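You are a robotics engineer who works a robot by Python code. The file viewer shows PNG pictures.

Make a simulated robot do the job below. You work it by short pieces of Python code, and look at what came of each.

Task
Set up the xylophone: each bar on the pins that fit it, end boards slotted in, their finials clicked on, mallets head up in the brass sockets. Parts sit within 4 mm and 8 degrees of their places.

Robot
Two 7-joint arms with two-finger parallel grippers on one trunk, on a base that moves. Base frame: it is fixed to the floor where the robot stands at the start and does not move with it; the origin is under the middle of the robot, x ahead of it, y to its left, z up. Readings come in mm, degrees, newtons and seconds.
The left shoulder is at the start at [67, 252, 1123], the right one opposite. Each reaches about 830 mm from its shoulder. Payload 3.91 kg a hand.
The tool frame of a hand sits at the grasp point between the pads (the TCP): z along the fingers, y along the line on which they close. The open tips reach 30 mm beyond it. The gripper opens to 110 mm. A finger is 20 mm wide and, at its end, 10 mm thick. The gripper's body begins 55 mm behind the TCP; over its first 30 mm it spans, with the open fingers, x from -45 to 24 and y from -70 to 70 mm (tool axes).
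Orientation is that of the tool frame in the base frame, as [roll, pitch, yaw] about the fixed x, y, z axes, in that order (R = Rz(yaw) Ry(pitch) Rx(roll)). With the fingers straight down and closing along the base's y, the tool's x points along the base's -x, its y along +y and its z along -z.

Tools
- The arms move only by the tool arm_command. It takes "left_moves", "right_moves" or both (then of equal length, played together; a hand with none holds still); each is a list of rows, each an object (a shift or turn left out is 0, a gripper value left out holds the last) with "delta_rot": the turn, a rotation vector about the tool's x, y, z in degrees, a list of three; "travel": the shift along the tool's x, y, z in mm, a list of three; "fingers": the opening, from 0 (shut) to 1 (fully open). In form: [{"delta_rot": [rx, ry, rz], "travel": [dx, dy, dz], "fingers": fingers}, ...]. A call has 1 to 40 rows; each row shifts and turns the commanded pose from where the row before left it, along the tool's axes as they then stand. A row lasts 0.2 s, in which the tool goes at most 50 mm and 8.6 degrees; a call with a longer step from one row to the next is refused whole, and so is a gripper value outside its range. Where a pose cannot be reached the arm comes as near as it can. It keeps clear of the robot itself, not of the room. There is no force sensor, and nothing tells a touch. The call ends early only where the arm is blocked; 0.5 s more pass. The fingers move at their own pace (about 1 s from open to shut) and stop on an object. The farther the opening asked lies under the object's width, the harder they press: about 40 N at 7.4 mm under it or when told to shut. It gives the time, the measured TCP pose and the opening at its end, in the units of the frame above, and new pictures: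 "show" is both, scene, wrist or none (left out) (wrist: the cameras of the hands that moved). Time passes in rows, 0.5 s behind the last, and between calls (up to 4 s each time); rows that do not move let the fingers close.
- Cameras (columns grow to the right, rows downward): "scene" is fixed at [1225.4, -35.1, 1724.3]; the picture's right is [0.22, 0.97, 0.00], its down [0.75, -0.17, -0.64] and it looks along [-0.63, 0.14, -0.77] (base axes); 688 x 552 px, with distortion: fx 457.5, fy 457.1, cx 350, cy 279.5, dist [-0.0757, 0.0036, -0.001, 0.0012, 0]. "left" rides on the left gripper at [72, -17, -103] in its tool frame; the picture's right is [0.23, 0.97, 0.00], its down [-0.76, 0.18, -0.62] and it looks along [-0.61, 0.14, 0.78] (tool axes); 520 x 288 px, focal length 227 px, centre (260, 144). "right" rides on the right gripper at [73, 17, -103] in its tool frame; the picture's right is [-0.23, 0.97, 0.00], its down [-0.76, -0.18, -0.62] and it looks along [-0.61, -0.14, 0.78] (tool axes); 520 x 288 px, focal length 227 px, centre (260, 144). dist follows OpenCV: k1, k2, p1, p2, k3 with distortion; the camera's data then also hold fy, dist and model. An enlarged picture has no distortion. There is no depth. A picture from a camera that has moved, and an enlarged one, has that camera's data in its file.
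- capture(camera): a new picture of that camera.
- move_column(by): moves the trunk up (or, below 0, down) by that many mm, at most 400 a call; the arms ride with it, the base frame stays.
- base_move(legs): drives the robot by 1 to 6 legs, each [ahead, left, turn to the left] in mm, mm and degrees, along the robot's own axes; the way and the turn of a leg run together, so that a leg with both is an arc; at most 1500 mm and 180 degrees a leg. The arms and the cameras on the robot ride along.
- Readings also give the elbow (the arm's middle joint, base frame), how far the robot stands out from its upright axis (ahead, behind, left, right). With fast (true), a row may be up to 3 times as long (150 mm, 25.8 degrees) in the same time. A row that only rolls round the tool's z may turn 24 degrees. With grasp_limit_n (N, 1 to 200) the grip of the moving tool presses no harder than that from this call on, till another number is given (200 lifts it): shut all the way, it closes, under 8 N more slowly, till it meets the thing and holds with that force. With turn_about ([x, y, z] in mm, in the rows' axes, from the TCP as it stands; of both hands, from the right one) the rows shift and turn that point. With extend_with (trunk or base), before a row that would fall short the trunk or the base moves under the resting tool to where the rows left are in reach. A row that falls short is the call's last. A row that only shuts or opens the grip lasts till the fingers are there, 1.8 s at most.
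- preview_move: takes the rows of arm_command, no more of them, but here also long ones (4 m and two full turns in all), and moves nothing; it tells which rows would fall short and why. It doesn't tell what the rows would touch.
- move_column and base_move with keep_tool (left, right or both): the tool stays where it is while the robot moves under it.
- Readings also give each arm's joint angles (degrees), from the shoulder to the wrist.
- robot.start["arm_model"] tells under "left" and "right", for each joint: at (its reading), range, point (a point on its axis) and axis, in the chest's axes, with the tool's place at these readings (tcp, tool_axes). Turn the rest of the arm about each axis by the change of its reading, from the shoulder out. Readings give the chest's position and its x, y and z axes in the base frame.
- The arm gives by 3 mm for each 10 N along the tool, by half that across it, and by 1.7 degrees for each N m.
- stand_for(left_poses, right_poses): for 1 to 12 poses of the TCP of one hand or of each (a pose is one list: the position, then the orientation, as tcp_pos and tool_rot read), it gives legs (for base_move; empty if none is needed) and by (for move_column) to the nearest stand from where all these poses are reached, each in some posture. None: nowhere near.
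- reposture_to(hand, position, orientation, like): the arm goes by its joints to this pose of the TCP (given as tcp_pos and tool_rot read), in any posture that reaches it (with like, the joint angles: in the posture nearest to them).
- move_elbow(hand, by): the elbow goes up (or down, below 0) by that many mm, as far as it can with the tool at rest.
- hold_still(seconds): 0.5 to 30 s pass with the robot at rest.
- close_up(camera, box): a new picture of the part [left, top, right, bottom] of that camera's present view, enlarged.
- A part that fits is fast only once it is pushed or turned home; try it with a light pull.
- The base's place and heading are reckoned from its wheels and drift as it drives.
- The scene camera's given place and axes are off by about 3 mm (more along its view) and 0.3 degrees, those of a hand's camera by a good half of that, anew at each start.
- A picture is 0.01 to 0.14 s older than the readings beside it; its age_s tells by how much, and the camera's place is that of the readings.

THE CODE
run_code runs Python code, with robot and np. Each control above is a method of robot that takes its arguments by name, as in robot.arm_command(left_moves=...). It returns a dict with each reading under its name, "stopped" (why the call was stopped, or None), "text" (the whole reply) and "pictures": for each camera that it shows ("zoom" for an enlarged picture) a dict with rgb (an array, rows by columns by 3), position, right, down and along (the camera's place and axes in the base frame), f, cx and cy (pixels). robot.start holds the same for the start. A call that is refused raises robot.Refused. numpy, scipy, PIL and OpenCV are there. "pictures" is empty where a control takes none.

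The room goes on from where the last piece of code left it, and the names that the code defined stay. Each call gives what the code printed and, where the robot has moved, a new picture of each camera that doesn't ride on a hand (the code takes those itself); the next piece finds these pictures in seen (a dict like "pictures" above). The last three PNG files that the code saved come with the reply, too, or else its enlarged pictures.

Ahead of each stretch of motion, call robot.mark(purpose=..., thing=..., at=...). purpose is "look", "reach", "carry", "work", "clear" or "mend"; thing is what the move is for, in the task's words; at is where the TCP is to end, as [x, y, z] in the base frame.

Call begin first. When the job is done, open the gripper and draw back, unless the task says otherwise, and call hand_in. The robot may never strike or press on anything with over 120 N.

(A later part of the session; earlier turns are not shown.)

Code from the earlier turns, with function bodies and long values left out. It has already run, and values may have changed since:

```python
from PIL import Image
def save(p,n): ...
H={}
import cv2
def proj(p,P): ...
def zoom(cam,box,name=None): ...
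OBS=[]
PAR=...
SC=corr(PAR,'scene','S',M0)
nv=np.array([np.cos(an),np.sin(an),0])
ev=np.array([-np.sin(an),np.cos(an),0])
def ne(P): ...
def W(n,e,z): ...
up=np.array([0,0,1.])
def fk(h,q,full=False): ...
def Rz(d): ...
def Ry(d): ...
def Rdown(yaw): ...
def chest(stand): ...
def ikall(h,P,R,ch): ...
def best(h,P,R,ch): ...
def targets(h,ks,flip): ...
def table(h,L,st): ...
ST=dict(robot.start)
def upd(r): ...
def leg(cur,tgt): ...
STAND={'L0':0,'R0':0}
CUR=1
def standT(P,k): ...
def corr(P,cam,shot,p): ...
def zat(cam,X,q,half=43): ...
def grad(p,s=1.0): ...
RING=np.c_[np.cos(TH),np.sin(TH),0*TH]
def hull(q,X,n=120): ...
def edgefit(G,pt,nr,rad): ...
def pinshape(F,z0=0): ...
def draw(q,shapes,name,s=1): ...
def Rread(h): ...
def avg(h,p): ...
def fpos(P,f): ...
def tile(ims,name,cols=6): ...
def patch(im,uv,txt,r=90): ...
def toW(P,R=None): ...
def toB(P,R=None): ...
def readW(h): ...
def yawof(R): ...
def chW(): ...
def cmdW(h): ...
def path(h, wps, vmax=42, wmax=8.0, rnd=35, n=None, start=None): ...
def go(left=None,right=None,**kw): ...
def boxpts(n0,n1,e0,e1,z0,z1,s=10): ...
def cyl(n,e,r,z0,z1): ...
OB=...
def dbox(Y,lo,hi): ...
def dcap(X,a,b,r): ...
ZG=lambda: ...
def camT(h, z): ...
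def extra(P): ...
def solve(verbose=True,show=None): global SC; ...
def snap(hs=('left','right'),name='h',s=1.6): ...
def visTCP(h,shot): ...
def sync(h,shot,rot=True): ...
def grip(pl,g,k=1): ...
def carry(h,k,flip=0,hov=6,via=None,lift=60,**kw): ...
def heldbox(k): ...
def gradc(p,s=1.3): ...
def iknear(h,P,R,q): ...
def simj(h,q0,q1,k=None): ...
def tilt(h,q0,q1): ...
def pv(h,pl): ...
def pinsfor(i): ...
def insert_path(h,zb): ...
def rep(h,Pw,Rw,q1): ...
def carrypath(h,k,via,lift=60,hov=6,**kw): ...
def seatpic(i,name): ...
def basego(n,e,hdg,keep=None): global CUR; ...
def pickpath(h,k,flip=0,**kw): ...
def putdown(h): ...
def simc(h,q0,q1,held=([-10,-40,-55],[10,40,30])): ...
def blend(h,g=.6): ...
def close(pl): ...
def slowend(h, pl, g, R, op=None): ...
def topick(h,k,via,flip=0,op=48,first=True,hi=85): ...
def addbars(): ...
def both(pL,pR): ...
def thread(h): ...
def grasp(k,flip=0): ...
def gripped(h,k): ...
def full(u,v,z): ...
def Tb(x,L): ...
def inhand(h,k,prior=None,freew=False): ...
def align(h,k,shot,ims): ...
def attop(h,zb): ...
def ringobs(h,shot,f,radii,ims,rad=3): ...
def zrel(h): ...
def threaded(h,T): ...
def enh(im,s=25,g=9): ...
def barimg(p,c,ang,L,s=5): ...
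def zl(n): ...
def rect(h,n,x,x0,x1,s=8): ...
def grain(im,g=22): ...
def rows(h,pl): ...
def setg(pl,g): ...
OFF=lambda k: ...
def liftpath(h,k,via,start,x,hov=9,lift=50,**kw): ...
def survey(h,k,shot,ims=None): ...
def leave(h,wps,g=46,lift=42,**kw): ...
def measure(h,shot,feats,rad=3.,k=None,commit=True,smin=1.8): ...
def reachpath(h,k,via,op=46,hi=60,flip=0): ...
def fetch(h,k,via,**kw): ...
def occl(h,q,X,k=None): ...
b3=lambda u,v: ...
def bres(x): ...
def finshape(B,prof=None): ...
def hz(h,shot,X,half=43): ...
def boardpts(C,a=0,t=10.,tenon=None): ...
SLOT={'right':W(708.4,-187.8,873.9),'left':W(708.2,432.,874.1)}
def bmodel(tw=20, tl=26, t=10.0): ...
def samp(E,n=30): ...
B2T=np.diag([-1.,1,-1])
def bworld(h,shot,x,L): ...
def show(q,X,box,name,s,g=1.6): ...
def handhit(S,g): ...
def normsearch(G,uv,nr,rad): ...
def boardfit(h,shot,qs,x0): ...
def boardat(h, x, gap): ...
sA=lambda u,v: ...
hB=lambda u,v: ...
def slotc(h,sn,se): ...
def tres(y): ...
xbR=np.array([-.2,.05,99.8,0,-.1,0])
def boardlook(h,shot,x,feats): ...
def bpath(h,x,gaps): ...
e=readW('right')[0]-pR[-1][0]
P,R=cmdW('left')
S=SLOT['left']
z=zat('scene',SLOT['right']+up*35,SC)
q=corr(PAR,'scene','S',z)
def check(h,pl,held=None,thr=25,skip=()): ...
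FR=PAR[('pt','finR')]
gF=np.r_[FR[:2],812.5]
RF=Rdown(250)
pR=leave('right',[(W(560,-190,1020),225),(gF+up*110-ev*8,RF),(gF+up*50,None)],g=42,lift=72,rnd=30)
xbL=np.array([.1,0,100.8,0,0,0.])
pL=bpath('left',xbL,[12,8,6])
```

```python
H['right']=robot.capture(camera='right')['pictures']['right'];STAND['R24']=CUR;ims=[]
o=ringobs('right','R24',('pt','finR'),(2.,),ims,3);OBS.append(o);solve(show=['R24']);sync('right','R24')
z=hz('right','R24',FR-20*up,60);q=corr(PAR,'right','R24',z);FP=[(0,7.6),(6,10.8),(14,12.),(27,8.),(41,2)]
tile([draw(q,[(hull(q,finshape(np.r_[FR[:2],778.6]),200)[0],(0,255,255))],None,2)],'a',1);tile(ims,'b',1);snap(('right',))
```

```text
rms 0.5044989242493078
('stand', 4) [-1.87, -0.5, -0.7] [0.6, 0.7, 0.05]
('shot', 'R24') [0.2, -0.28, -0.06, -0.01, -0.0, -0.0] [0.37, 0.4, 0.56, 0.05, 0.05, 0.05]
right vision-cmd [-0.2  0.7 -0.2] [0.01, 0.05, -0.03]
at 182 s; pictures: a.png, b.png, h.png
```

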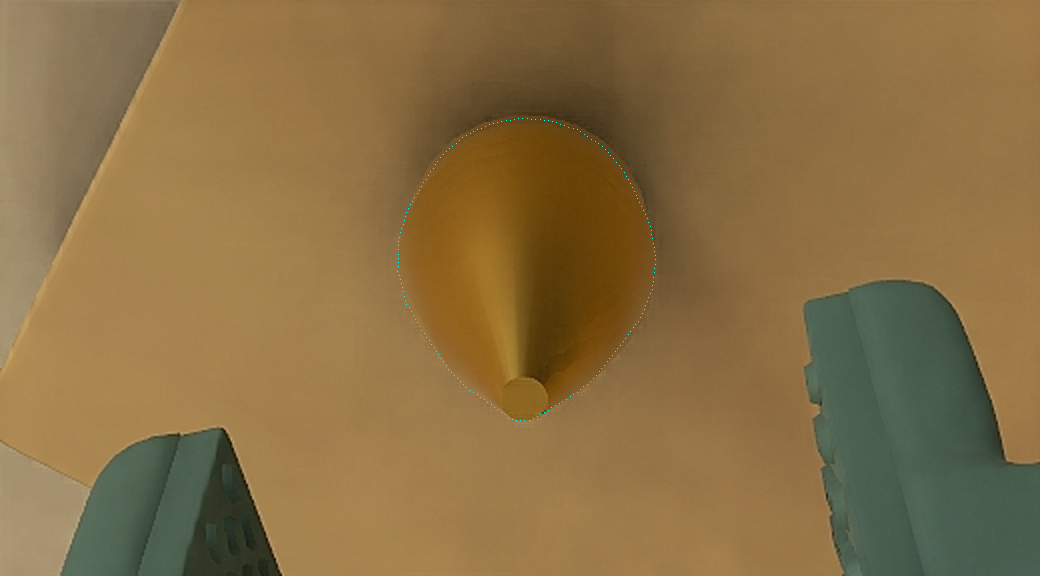

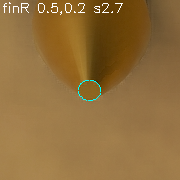

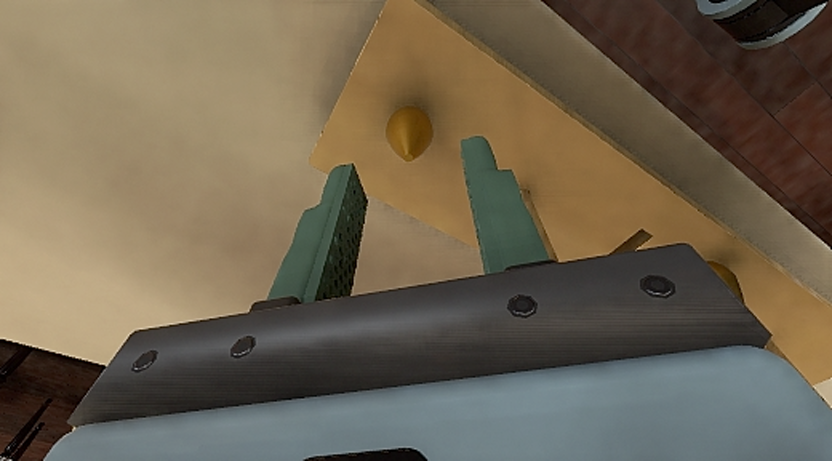

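```python
FR=PAR[('pt','finR')];gF=np.r_[FR[:2],812.5]
pR=[(gF+up*d,RF,42) for d in(42,26,12,4,0)];pL=bpath('left',xbL,[4,1.5,-1,-4,-7])
robot.mark(purpose='work',thing='end boards',at=toB(boardat('left',xbL,-26)[0]).round().tolist())
r=both(pL,pR);e=readW('left')[0]-pL[-1][0];assert abs(e[2])<3,e
pL=bpath('left',xbL,[-12,-18,-23,-26.5,-28.5]);pR=[(gF,RF,0)]*5
r=both(pL,pR);blend('right');blend('left',1.)
z=zat('scene',SLOT['left']+up*35,SC);q=corr(PAR,'scene','S',z);u,v=proj(q,SLOT['left']);show(q,SLOT['left']+samp(bmodel(),16)@np.array([nv,ev,up]),(u-110,u*0+v-200,u+150,v+70),'a',3.5)
H['right']=robot.capture(camera='right')['pictures']['right'];STAND['R25']=CUR
z=hz('right','R25',FR-20*up,70);q=corr(PAR,'right','R25',z);tile([draw(q,[(hull(q,finshape(np.r_[FR[:2],778.6]),200)[0],(0,255,255)),(proj(q,FR+RING*2),(0,255,255))],None,2)],'b',1)
```

```text
every row is in reach
left t 183.6 at [708.  431.5 994.1] err [-0.3 -0.5  0.2] [-0.35, 0.28, -0.09] grip 9.4 q [123.0, 31.2, -86.8, 49.2, 89.7, -97.1, 17.7] elb [ 409.4  495.6 1144.3]
right t 183.6 at [ 385.1 -137.7  811.8] err [ 0.1 -0.2 -0.7] [-0.06, 0.13, -0.2] grip 42.1 q [98.1, 60.3, -93.6, 135.9, -112.1, 82.7, -147.3] elb [ 291.2 -430.7 1052. ]
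every row is in reach
left t 184.8 at [708.1 432.1 973.5] err [-0.2  0.1  1.1] [-0.31, -0.04, -0.2] grip 9.4 q [121.1, 31.8, -86.5, 50.4, 88.9, -95.3, 18.2] elb [ 406.8  500.6 1132.4]
right t 184.8 at [ 384.6 -137.8  812.1] err [-0.4 -0.3 -0.4] [-0.06, 0.13, -0.2] grip 22.2 q [98.1, 60.3, -93.6, 135.9, -112.1, 82.7, -147.3] elb [ 291.2 -430.7 1052. ]
at 185 s; pictures: scene, a.png, b.png
```

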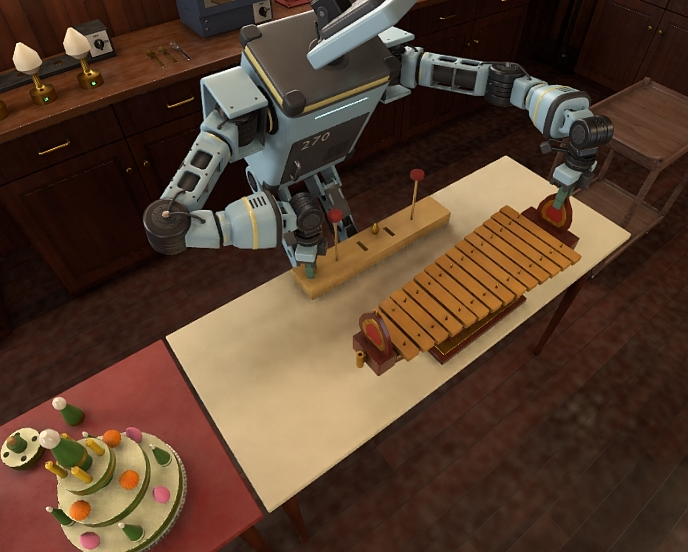

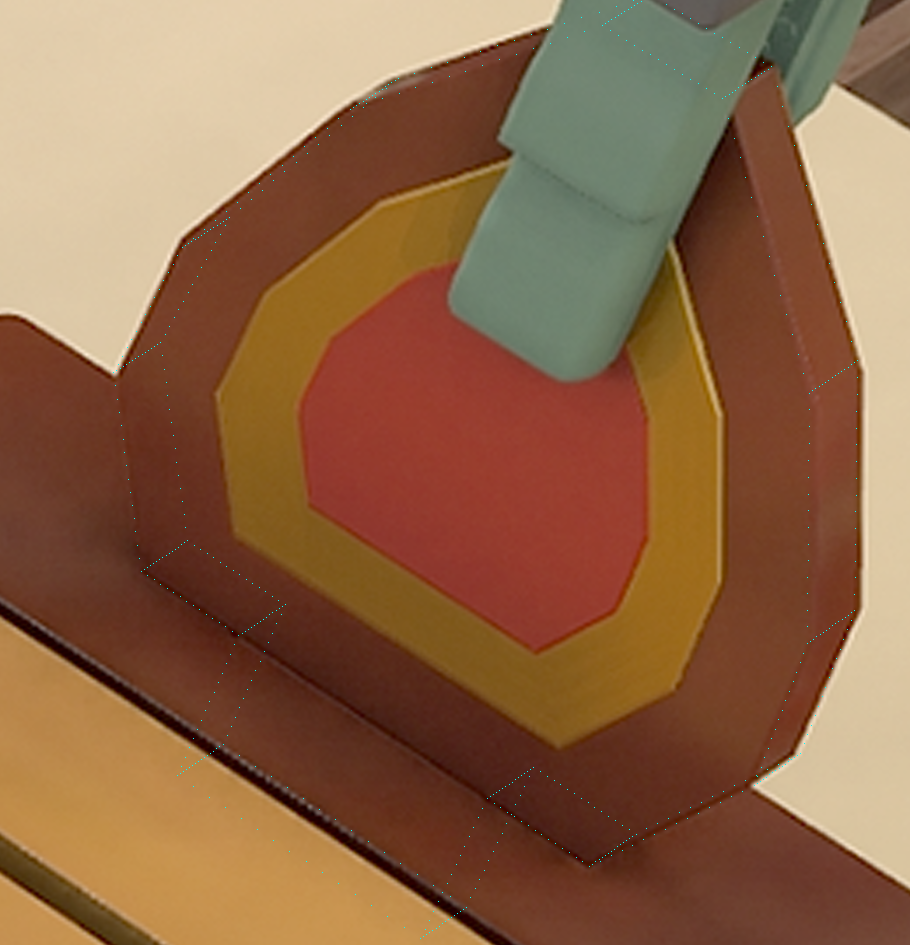

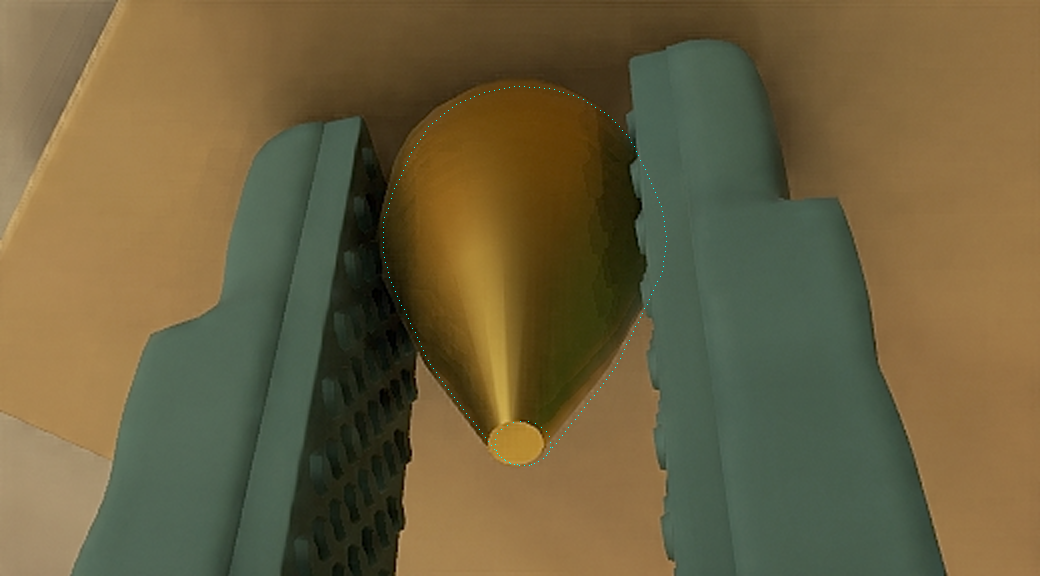

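```python
ch=chW();ims=[]
for h in('left','right'):
    P,R,pts=fk(h,np.array(ST[h+'_joint angles']),True);pts=pts@ch[1].T+ch[0];w=pts[5];a=pts[4]-w;a/=np.linalg.norm(a)
    x,y=(proj(SC,w+a*110)-[SC['cx'],SC['cy']])/SC['f'];k=1-0.0757*(x*x+y*y);u,v=350+457.5*x*k,279.5+457.1*y*k
    z=zoom('scene',[u-100,v-70,u+100,v+70]);q=corr(PAR,'scene','S',z);view=w-q['position'];side=np.cross(a,view);side/=np.linalg.norm(side);sh=[]
    for s_ in range(-60,301,20):
        sh.append((proj(q,np.array([w+a*s_+side*r_+a*d for r_ in(-80,-60,-40,0,40,60,80) for d in(-1,0,1)])),(0,255,255) if s_%100 else (255,0,255)))
    im=draw(q,[],None,1.3)
    for pt,c in sh:
        for p_ in pt: cv2.circle(im,(int(p_[0]*1.3),int(p_[1]*1.3)),1,c,-1)
    ims.append(im)
tile(ims,'a',2)
F2=PAR[('pt','fin2')];g2=np.r_[F2[:2],812.5];Q,mg,el=ikall('left',g2,Rdown(205),ch);w=g2+190*up
for q,m,E in zip(Q,mg,el):
    if q[1]<90 and m.min()>3 and E[2]>1030: print(q,ne(E),round(dcap(OB['malL'],w,E,0)))
```

```text
[ 148.8  -12.4 -137.6  119.1  100.1  -30.5  111.7] [ 399.5  259.5 1264.3] 118
[ 151.6  -15.5 -139.7  119.1  104.1  -26.2  109.8] [ 388.2  243.  1274.8] 119
[ 154.3  -18.7 -141.7  119.1  109.2  -21.9  106.6] [ 375.8  226.2 1283.6] 119
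[ 106.4   13.  -101.7  119.1   72.9  -83.3  108. ] [ 434.2  397.4 1046.8] 65
[ 110.6   12.1 -105.4  119.1   75.   -79.1  109.2] [ 439.   392.3 1068.4] 72
[ 114.6   10.9 -108.9  119.1   77.   -74.7  110.4] [ 442.5  385.7 1089.8] 79
[ 118.6    9.4 -112.4  119.1   79.   -70.4  111.3] [ 444.5  377.8 1110.9] 85
[ 122.4    7.7 -115.8  119.1   81.   -66.   112.2] [ 445.1  368.7 1131.6] 91
[ 126.1    5.8 -119.   119.1   82.9  -61.6  112.8] [ 444.3  358.3 1151.8] 96
[ 129.7    3.7 -122.1  119.1   84.9  -57.2  113.4] [ 442.   346.8 1171.2] 101
[ 133.2    1.4 -125.   119.1   87.   -52.7  113.8] [ 438.2  334.3 1189.7] 106
[ 136.5   -1.1 -127.8  119.1   89.1  -48.3  114. ] [ 433.1  320.8 1207.2] 109
[ 139.7   -3.7 -130.5  119.1   91.4  -43.8  113.9] [ 426.6  306.5 1223.5] 112
[ 142.8   -6.5 -133.   119.1   93.9  -39.4  113.6] [ 418.8  291.4 1238.5] 115
[ 145.8   -9.4 -135.4  119.1   96.8  -34.9  112.9] [ 409.8  275.7 1252.1] 117
at 185 s; pictures: a.png
```

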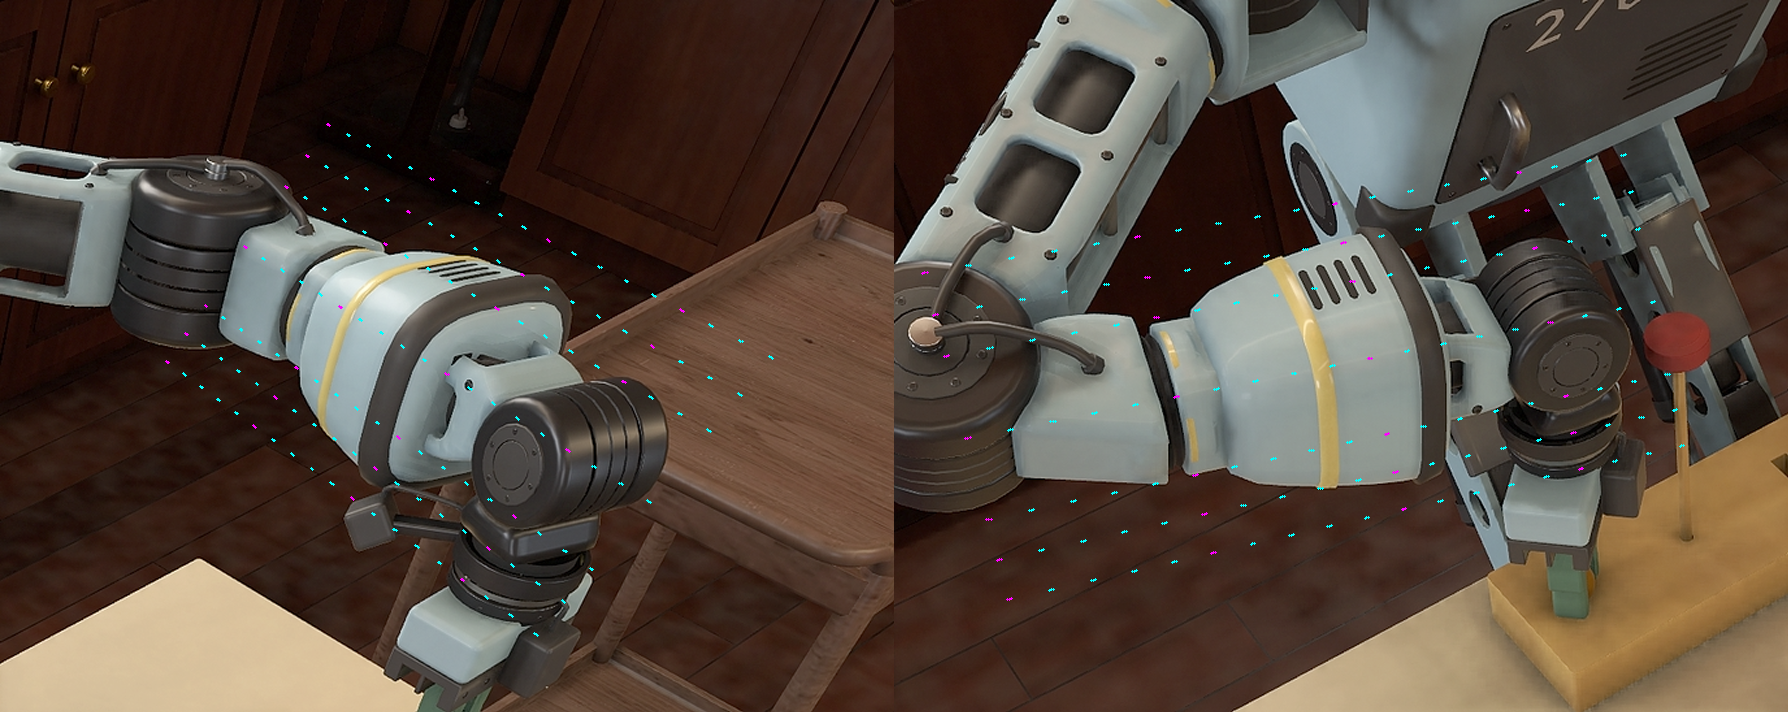

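```python
OB['ebL']=np.r_[boardpts(SLOT['left'])[::3],cyl(708.2,432,3,985,999)];OB.pop('finR')
PEG={h:SLOT[h]+up*124.5 for h in SLOT}
P,R=cmdW('right');HF=([-12,-12,-8],[12,12,34])
pR=[(P+up*d,R,0) for d in(2,9)]+setg(path('right',[(P+up*45,None),(W(470,-175,950),238),(W(610,-188,1052),205),(PEG['right']+up*55,None),(PEG['right']+up*44,None)],start=(P+up*9,R),rnd=30),0);check('right',pR,HF,skip=('holder',))
pL=leave('left',[(W(540,260,1030),205),(W(440,105,1000),None),(g2+up*135,None),(g2+up*85,None)],g=42,lift=72,rnd=30);check('left',pL)
robot.mark(purpose='carry',thing='finials',at=toB(pR[-1][0]).round().tolist())
r=both(pL,pR);blend('left');blend('right')
robot.mark(purpose='reach',thing='finials',at=toB(g2).round().tolist())
r=upd(robot.move_elbow(hand='left',by=1205-ST['left_elbow'][2]));print(ne(toW(np.array(r['left_elbow']))),r['left_joint angles'],ne(readW('left')[0]));blend('left');blend('right')
snap();z=zat('scene',PEG['right']+up*15,SC);save(z,'a.png')
```

```text
right 15 rows; margin 6 q [ 133.1   26.8 -100.5   49.6  -77.5   95.8 -157.6] elbow [ 415.5 -277.  1194.8] close: {('malR', 'body'): (10, 3), ('malR', 'wrist'): (15, 0), ('ebR', 'fing'): (13, 14), ('ebR', 'held'): (9, 14)}
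left 18 rows; margin 16 q [121.3  12.7 -98.8 122.9  88.1 -81.6 109.9] elbow [ 442.5  395.2 1133.5] close: {('ebL', 'fing'): (15, 3)}
every row is in reach
left t 189.0 at [367.5  99.1 894.5] err [-0.  -0.4 -3. ] [0.04, -0.09, 0.3] grip 42.1 q [116.2, 13.3, -95.1, 122.8, 85.3, -86.5, 109.9] elb [ 442.8  397.4 1103.6]
right t 189.0 at [ 709.6 -186.9 1041.6] err [ 1.2  0.9 -0.8] [-0.09, -0.04, 0.1] grip 0.1 q [126.0, 26.9, -83.3, 49.6, -91.4, 102.2, -157.0] elb [ 420.8 -278.1 1166.5]
[ 435.1  379.5 1196.3] [134.0, 9.6, -109.2, 122.9, 94.5, -68.1, 109.9] [367.8  99.  894.8]
at 190 s; pictures: scene, h.png, a.png
```

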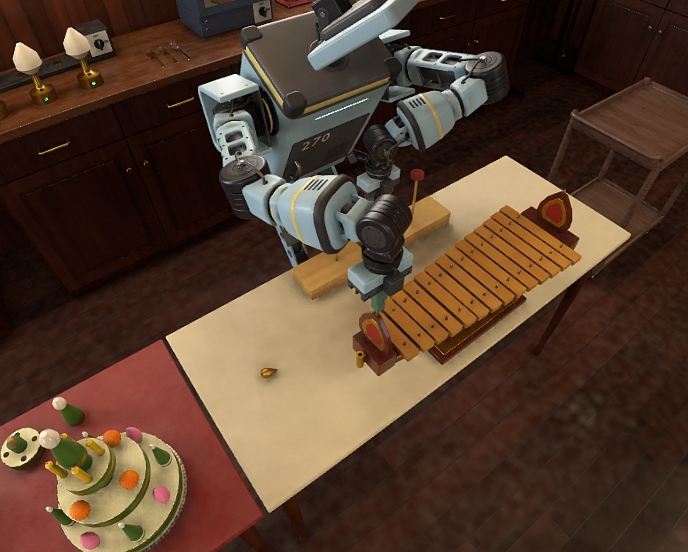

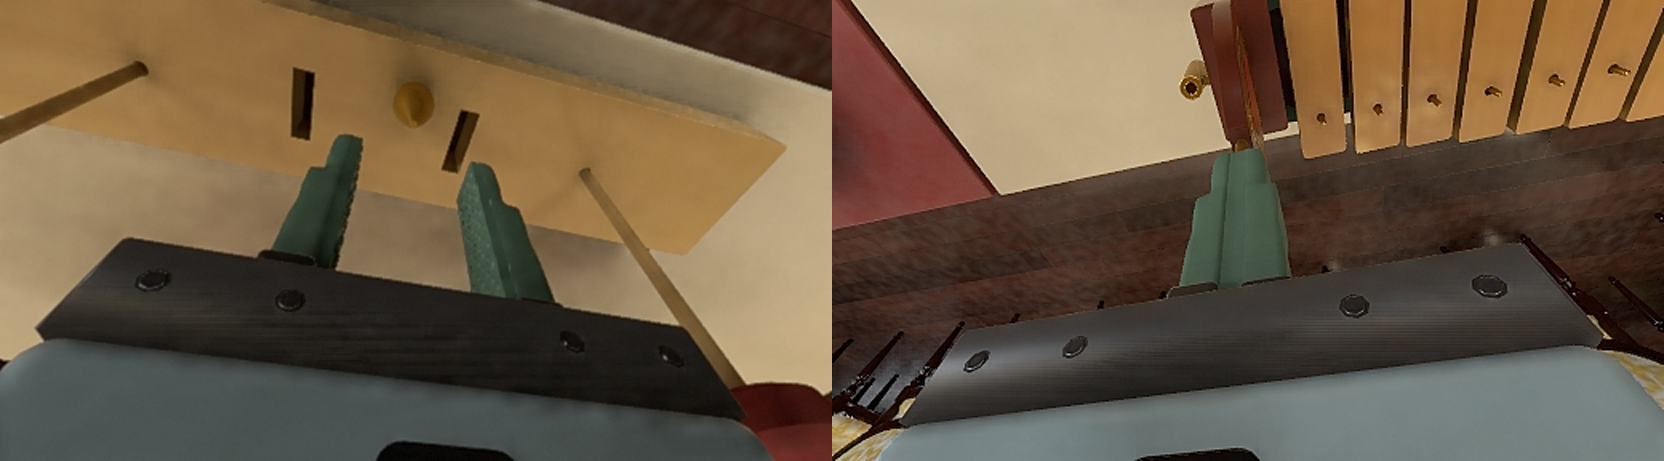

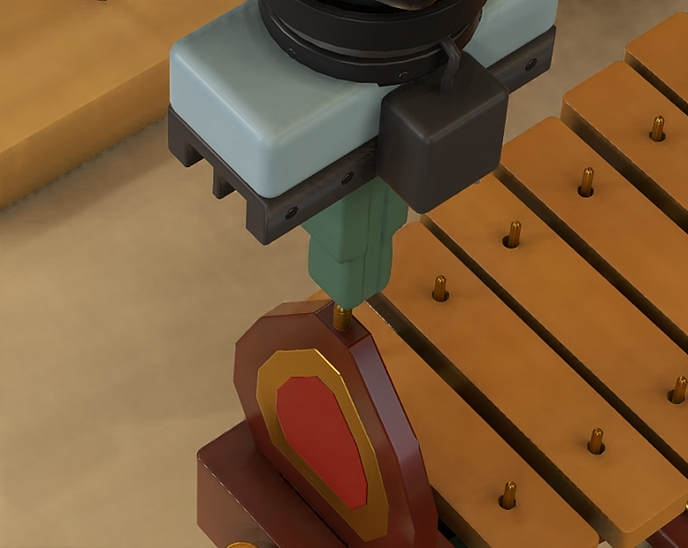

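```python
z=zoom('scene',[211,328,325,419]);QF=corr(PAR,'scene','S',z);show(QF,None,(260,200,430,340),'a',6,1.2)
print(ne(full(268,373,752)))
z2=zoom('scene',[211,328,325,419]);print(np.abs(z2['rgb'].astype(int)-z['rgb']).max())
zoom('scene',[280,150,460,310],'b')
```

```text
[ 559.9 -386.2  752. ]
5
at 190 s; pictures: a.png, b.png
```

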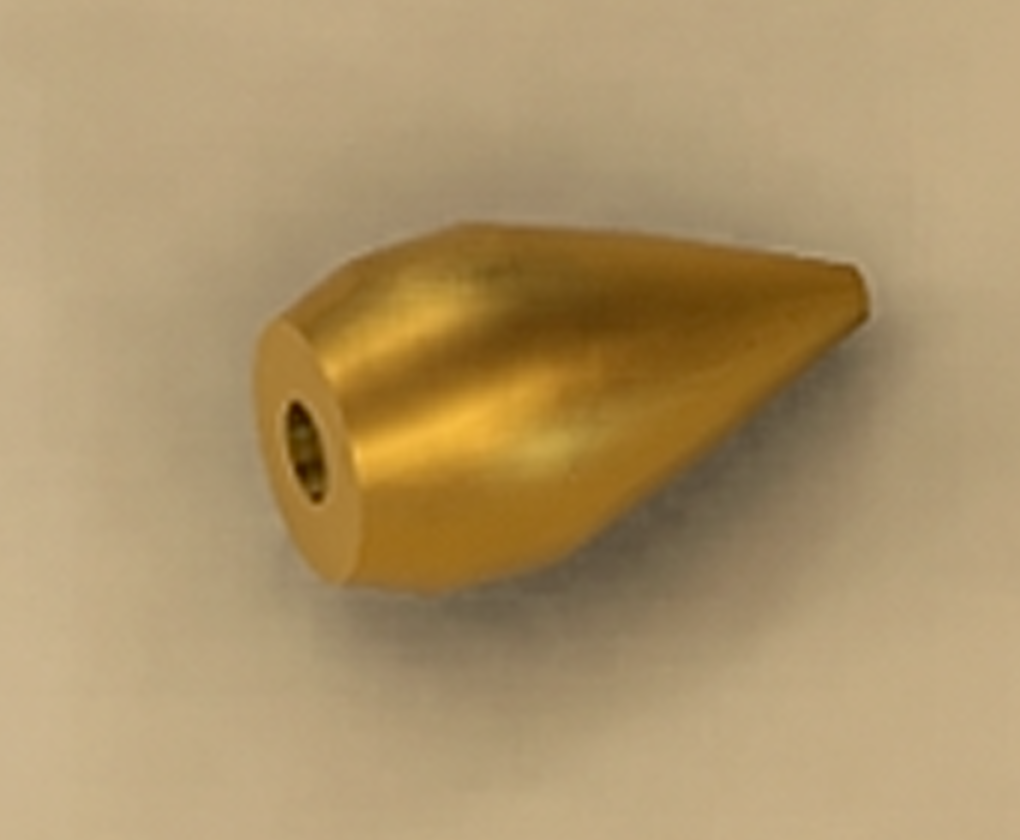

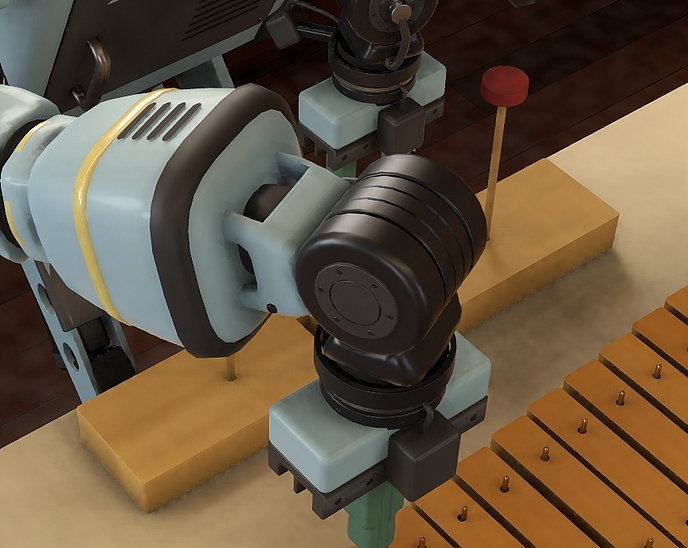

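```python
import inspect
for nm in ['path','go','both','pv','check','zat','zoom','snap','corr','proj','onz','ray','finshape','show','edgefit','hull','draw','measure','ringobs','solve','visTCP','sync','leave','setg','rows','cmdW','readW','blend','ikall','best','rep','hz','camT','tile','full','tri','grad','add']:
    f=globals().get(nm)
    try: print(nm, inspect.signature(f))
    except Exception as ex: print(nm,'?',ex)
print(readW('right')[0], readW('left')[0])
print(type(QF), QF.keys() if hasattr(QF,'keys') else '')
```

```text
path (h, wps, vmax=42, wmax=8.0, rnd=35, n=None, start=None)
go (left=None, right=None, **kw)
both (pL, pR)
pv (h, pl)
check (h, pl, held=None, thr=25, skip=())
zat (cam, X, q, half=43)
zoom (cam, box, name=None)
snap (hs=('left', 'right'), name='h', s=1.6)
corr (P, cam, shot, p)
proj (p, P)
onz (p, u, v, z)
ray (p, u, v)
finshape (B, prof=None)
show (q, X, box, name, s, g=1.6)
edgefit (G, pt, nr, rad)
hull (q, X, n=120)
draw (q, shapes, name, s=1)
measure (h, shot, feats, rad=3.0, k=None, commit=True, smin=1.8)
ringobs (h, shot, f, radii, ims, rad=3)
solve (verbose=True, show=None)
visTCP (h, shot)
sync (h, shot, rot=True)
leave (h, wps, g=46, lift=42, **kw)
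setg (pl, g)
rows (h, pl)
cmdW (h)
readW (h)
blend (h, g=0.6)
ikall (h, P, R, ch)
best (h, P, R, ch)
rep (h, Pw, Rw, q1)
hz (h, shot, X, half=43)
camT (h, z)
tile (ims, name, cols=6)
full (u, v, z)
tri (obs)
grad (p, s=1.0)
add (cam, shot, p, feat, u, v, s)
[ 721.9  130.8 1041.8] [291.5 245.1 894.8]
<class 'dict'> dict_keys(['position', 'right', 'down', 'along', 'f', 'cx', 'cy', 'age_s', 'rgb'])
at 190 s; pictures: none, as the robot has not moved
```

```python
import dis
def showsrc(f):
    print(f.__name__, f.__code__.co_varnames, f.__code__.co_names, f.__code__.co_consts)
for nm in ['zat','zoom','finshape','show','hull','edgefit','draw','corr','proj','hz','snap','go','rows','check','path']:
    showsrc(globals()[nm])
print(QF['f'],QF['cx'],QF['cy'],QF['rgb'].shape,QF['position'],SC['position'] if 'position' in SC else SC.keys())
```

```text
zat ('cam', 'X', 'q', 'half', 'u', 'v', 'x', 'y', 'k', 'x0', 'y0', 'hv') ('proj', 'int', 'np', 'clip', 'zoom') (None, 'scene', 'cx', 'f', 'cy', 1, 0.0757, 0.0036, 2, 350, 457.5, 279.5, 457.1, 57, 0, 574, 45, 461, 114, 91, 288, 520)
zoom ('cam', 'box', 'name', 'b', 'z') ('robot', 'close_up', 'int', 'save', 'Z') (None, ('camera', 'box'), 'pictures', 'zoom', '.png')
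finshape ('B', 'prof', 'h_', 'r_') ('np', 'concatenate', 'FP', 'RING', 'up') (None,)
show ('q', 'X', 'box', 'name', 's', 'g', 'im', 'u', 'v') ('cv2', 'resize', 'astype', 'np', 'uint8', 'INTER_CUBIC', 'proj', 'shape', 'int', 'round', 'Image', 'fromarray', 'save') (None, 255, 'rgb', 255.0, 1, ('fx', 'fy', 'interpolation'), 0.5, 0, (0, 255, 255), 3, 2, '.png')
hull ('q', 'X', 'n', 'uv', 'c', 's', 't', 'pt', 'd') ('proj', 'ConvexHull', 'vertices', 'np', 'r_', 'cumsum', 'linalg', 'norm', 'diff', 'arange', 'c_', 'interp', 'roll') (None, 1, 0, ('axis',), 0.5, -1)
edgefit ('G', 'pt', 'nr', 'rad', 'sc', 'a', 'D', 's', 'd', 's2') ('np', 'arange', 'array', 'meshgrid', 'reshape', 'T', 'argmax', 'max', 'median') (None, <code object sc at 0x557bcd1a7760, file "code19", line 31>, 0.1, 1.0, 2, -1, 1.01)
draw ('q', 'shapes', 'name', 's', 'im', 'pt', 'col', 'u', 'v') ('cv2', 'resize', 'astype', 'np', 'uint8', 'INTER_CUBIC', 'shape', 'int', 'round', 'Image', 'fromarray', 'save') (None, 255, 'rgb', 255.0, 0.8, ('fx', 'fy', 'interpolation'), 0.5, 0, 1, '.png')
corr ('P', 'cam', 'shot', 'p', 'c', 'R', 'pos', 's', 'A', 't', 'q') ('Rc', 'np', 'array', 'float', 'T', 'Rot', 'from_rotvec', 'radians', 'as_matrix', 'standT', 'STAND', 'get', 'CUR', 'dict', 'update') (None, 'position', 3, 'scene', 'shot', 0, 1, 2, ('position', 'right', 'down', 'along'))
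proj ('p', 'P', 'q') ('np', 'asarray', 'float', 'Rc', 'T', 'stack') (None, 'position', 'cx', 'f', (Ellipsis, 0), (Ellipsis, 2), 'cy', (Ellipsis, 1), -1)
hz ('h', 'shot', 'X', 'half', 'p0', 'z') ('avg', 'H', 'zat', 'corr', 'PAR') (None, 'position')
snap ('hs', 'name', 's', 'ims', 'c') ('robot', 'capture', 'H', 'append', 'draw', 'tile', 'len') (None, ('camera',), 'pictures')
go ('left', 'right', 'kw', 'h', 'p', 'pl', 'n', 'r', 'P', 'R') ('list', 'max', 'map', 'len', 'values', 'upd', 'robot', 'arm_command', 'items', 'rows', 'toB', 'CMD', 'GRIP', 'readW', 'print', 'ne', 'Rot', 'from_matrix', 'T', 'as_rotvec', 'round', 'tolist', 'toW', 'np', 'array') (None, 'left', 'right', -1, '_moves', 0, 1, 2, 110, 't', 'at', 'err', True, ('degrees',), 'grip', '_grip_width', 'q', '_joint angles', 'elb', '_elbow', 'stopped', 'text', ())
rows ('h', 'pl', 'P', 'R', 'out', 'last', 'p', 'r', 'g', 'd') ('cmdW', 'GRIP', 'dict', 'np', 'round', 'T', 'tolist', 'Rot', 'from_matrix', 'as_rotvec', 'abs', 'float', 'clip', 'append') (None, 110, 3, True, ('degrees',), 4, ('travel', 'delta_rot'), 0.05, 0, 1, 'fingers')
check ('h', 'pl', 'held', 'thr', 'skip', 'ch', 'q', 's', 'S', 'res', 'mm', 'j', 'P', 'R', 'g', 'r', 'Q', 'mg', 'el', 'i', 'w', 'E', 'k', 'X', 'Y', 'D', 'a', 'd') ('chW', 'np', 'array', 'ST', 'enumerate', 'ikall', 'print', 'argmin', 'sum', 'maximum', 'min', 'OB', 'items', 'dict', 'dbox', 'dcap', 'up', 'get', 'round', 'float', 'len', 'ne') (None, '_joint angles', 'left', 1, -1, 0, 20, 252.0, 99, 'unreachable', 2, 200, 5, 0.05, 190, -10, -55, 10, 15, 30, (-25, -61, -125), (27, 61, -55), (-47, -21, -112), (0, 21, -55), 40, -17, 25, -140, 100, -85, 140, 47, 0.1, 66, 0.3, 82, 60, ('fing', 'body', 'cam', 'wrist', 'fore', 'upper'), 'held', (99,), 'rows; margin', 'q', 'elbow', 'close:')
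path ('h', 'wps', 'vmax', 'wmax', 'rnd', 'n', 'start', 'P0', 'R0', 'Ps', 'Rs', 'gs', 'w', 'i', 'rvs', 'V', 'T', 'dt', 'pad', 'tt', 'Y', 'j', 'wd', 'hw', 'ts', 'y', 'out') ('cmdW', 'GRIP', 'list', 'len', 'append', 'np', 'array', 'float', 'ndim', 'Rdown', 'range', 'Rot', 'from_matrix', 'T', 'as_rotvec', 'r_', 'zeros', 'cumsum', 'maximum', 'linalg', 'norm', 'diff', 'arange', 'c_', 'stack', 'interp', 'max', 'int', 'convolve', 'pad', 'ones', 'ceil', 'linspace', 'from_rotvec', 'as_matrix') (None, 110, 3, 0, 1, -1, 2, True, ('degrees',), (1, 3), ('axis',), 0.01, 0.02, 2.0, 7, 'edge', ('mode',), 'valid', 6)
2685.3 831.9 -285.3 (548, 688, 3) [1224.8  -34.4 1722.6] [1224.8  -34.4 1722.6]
at 190 s; pictures: none, as the robot has not moved
```

```python
sc=robot.capture(camera='scene')['pictures']['scene']
Image.fromarray(sc['rgb']).resize((1376,1104),Image.BICUBIC).save('sc.png')
Zs=[zoom('scene',[211,328,325,419]) for _ in range(4)]
z=dict(Zs[0]); z['rgb']=np.mean([a['rgb'] for a in Zs],0)
QF=corr(PAR,'scene',None,z)
Xf=W(560,-386,752)
print(proj(QF,Xf))
u,v=proj(QF,Xf)
box=[int(u-75),int(v-55),int(u+75),int(v+55)]
print(box)
show(QF,np.array([Xf]),box,'fin',7)
```

```text
[347.8 267.6]
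[272, 212, 422, 322]
at 190 s; pictures: sc.png, fin.png
```

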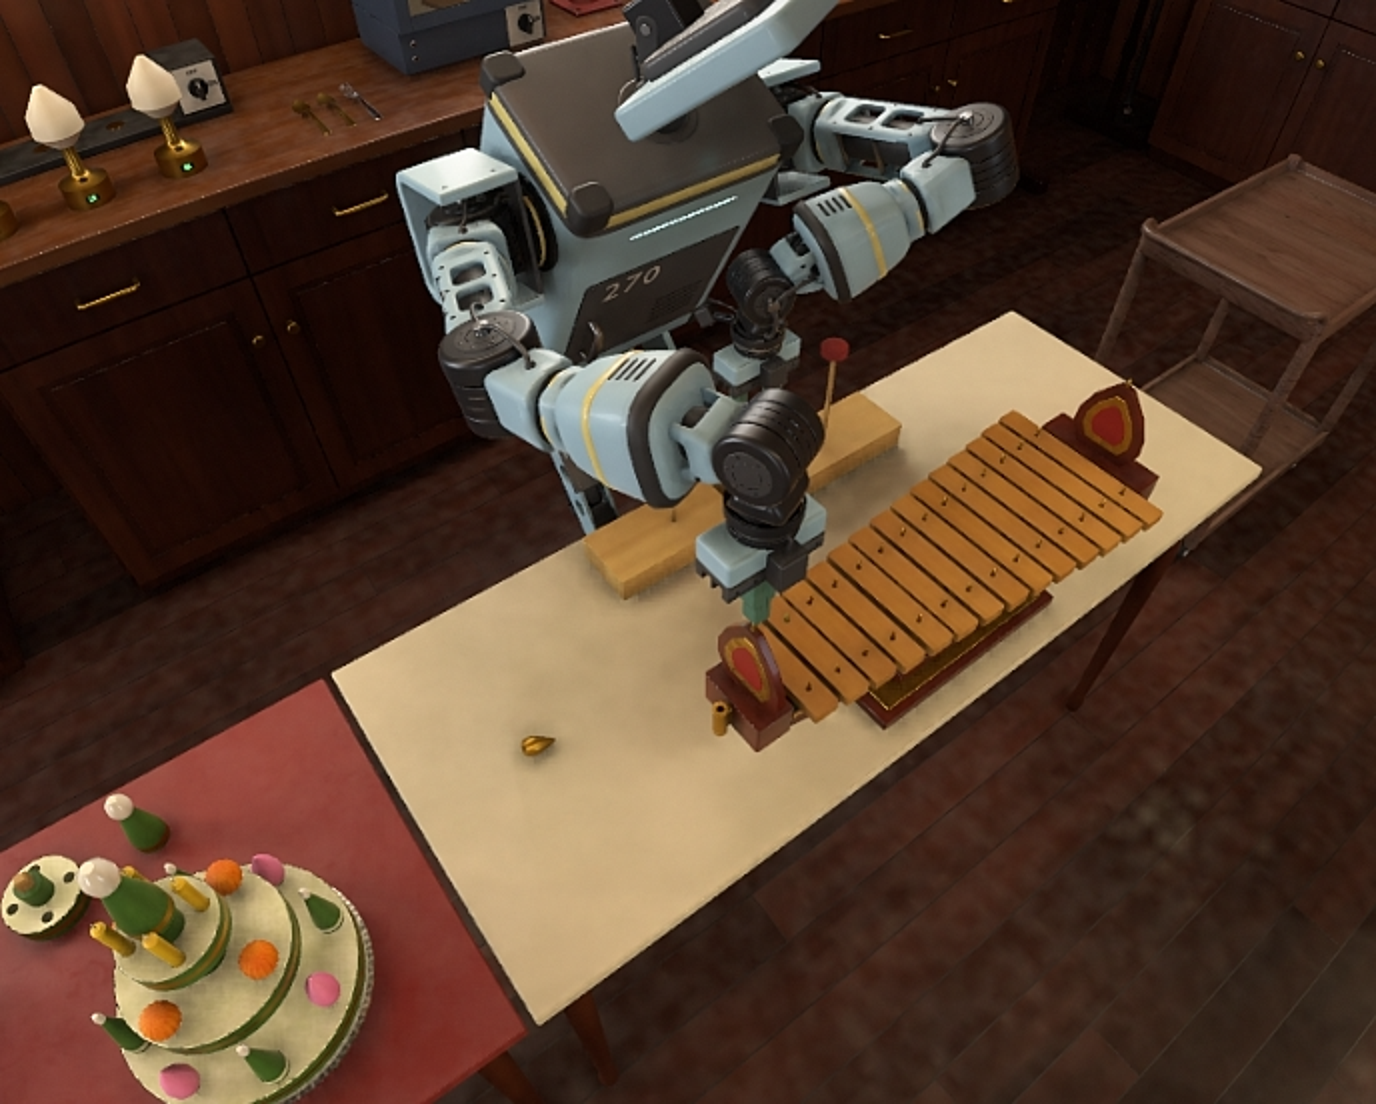

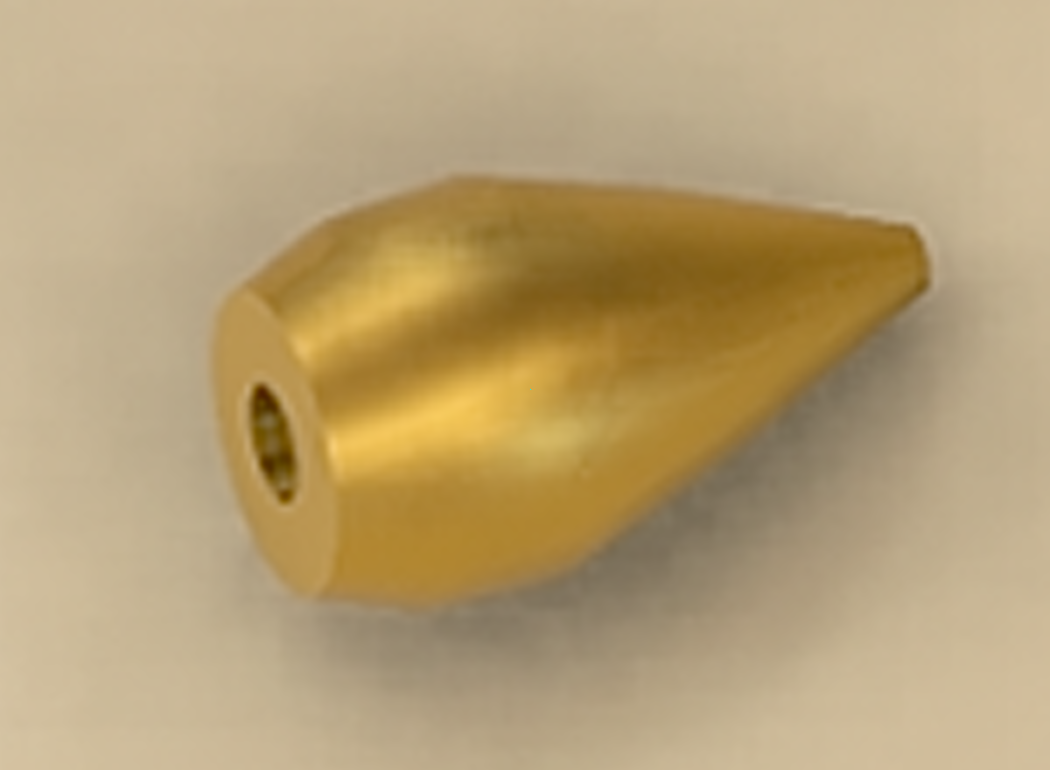

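```python
from scipy.optimize import least_squares
from scipy.spatial import ConvexHull
def cp(p,box=box,s=7): p=np.array(p,float); return (p+0.5)/s-0.5+np.array(box[:2])
sil=cp([(245,285),(213,345),(228,450),(265,540),(315,597),(370,603),(420,608),(500,589),(580,565),(670,494),(760,423),(850,350),(927,287),(930,258),(910,226),(800,210),(700,198),(580,186),(460,176),(395,195),(330,218),(288,251)])
basep=cp([(245,285),(213,345),(228,450),(265,540),(315,597),(337,520),(325,440),(290,340)])
holep=cp([(258,383),(288,503),(251,425),(296,462)])
TH=np.linspace(0,2*np.pi,96,endpoint=False)
def axv(az,el): return np.cos(np.radians(el))*(np.cos(np.radians(az))*nv+np.sin(np.radians(az))*ev)+np.sin(np.radians(el))*up
def ringA(B,a,h_,r_):
    u=np.cross(a,up if abs(a[2])<0.9 else nv);u/=np.linalg.norm(u);v=np.cross(a,u)
    return B+a*h_+r_*(np.outer(np.cos(TH),u)+np.outer(np.sin(TH),v))
def finA(B,a,prof): return np.concatenate([ringA(B,a,h_,r_) for h_,r_ in prof])
def sdist(uv,pts):
    hh=ConvexHull(uv); return (pts@hh.equations[:,:2].T+hh.equations[:,2]).max(1)
def unp(x): 
    return W(*x[:3]),axv(x[3],x[4]),[(0,x[5]),(x[6],x[7]),(x[8],x[9]),(x[10],x[11])],x[12]
def res(x):
    B,a,prof,rh=unp(x); X=finA(B,a,prof)
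    return np.r_[sdist(proj(QF,X),sil),sdist(proj(QF,ringA(B,a,0,prof[0][1])),basep),sdist(proj(QF,ringA(B,a,0,rh)),holep),(X[:,2].min()-740.1)*3]
x0=[555,-400,752,65,0,8,6,11,14,12,41,2,3]
r=least_squares(res,x0); print(r.x.round(2),np.sqrt(np.mean(r.fun**2)))
J=r.jac; print(np.sqrt(np.diag(np.linalg.pinv(J.T@J))).round(2)*0.4)
B,a,prof,rh=unp(r.x)
print([ (ringA(B,a,h_,r_)[:,2].min()).round(2) for h_,r_ in prof])
show(QF,finA(B,a,prof),box,'fin',7)
```

```text
[ 552.5 -399.   749.8   63.2   13.3    9.1    6.8   11.6   15.    11.7   39.2    1.8    3.6] 0.25889340555359286
[0.1 0.1 0.2 0.3 0.4 0.1 0.8 0.3 0.6 0.2 0.2 0.1 0.1]
[np.float64(740.97), np.float64(740.1), np.float64(741.87), np.float64(757.04)]
at 190 s; pictures: fin.png
```

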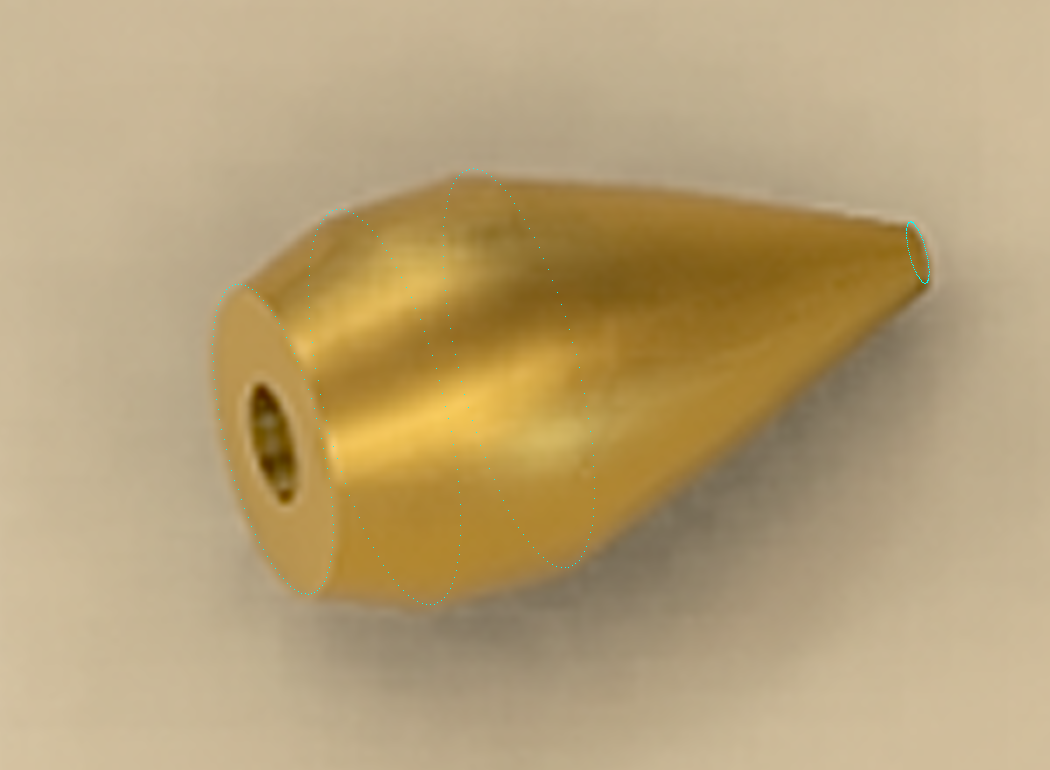

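```python
for el in [0,3,7,13,20]:
    def res2(y): return res(np.r_[y[:4],el,y[4:]])
    rr=least_squares(res2,np.r_[r.x[:4],r.x[5:]]); print(el,rr.x.round(1),np.sqrt(np.mean(rr.fun**2)).round(3))
FB,FA,FPR,_=unp(r.x)
GC=FB+11*FA; print(ne(GC))
def Rside(alpha,pitch):
    z=axv(alpha,-pitch); x=axv(alpha,90-pitch); return np.c_[x,np.cross(z,x),z]
print(Rdown(88).round(2), Rside(63,90).round(2))
print({k:(np.array(v).shape) for k,v in OB.items()})
hov=GC.copy(); hov[2]=850
pl=path('right',[(W(690,-215,1050),None,20),(W(590,-350,960),110,46),(hov,88,46)],rnd=60)
check('right',pl); print(pv('right',pl))
for al in [0,20,40,63]:
    for pit in [0,13]:
        R=Rside(al,pit); P=PEG['right']+up*(11+15)-R[:,2]*20
        pk=GC.copy(); pk[2]=772
        p2=path('right',[(pk,88,46)],start=pl[-1]) if False else None
        print(al,pit,best('right',P,R,chW()))
```

```text
0 [ 552.7 -399.3  752.    67.2   10.4   14.2   11.9   16.5   10.8   38.2    2.2    9.9] 2.438
3 [ 552.5 -399.2  751.1   66.6   10.3    9.    11.5   15.4   11.7   41.4   -0.     5.5] 1.908
7 [ 552.7 -399.2  750.7   65.8    9.6    7.2   11.5   14.7   11.7   38.3    2.     3.8] 1.144
13 [ 552.6 -399.   749.8   63.4    9.1    6.8   11.6   15.    11.7   39.1    1.8    3.6] 0.263
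20 [ 552.1 -398.8  748.8   59.3    8.2    5.7   11.4   15.2   11.7   40.5    2.     3.4] 0.994
[ 557.4 -389.5  752.3]
[[ 0.  1.  0.]
 [ 1. -0.  0.]
 [ 0.  0. -1.]] [[ 0.  1.  0.]
 [ 1. -0.  0.]
 [ 0. -0. -1.]]
{'malR': (264, 3), 'malL': (264, 3), 'holder': (490, 3), 'blkR': (330, 3), 'blkL': (510, 3), 'socks': (144, 3), 'pins': (56, 3), 'bars': (1000, 3), 'fin2': (60, 3), 'ebR': (291, 3), 'ebL': (291, 3)}
right 19 rows; margin 12 q [ 124.1   68.1 -111.1   86.7  -86.8   74.4  -45. ] elbow [ 266.4 -452.3 1120.8] close: {('ebR', 'fing'): (14, 0)}
every row is in reach
0 0 (np.float64(0.48605021457080966), array([ 123.7,   57.2, -113.3,  114.8,  163.5,   59.9,  111.3]), array([ 466.4, -244.5, 1123.4]))
0 13 (np.float64(-6.925518002084459), array([ 157.8,  -26.5,  151.6,  115.4,  170.9,   59.1, -137.9]), array([ 339.5,  138.6, 1289.2]))
20 0 (np.float64(26.181714512623728), array([-38.9, 120.8,  43.8, 109.2, 137. ,  37. , 142.3]), array([ 451.3, -262.9, 1169.4]))
20 13 (np.float64(14.345818876896942), array([-19.9, 131.2,  24. , 110. , 149.7,  29.6, 147. ]), array([ 443.3, -230.4, 1248.1]))
40 0 (np.float64(46.618290783154634), array([  93.1,   65.8,  -72.5,   95.9,   12.6,   11.8, -113.7]), array([ 430. , -291.6, 1055.2]))
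40 13 (np.float64(46.94594509362068), array([119.3,  66.7, -98.8,  97.1, -30. ,  10.6, -62.4]), array([ 438.2, -290. , 1114.4]))
63 0 (np.float64(52.18868576463841), array([ 105.6,   58.2,  -86.2,   72.2,    3.4,   49.3, -101.7]), array([ 460.7, -249.5, 1073.8]))
63 13 (np.float64(54.10473533198012), array([112.2,  58.8, -88.3,  74.1, -15.8,  47.7, -84. ]), array([ 462.2, -251.3, 1096. ]))
at 190 s; pictures: scene
```

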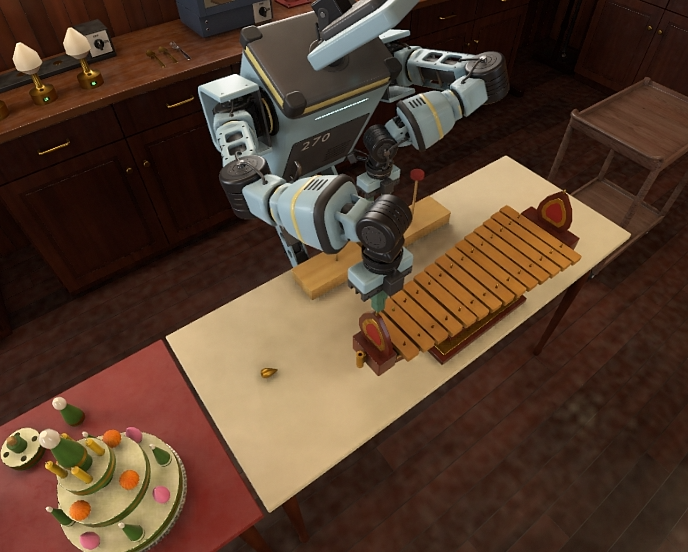

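```python
hov=GC.copy(); hov[2]=822
pl=path('right',[(W(695,-215,1050),200,5),(W(580,-365,940),105,46),(hov,88,46)],rnd=60)
check('right',pl)
robot.mark(purpose='mend',thing='dropped finial',at=toB(hov).round().tolist())
go(right=pl)
snap(('right',),'h',2)
STAND['R26']=CUR
q=hz('right','R26',GC,half=43)
print(type(q), q.keys() if hasattr(q,'keys') else None)
```

```text
right 19 rows; margin 12 q [ 118.    67.4 -107.7   85.2  -88.6   72.   -45.2] elbow [ 270.1 -450.3 1106.3] close: {('ebR', 'fing'): (14, 0)}
right t 194.5 at [ 555.7 -388.5  820.9] err [-1.6  0.9 -1.1] [0.11, 0.4, -0.1] grip 45.9 q [102.1, 67.9, -86.7, 84.6, -94.7, 78.1, -45.6] elb [ 263.4 -452.7 1078.9]
<class 'dict'> dict_keys(['position', 'right', 'down', 'along', 'f', 'cx', 'cy', 'age_s', 'rgb'])
at 194 s; pictures: scene, h.png
```

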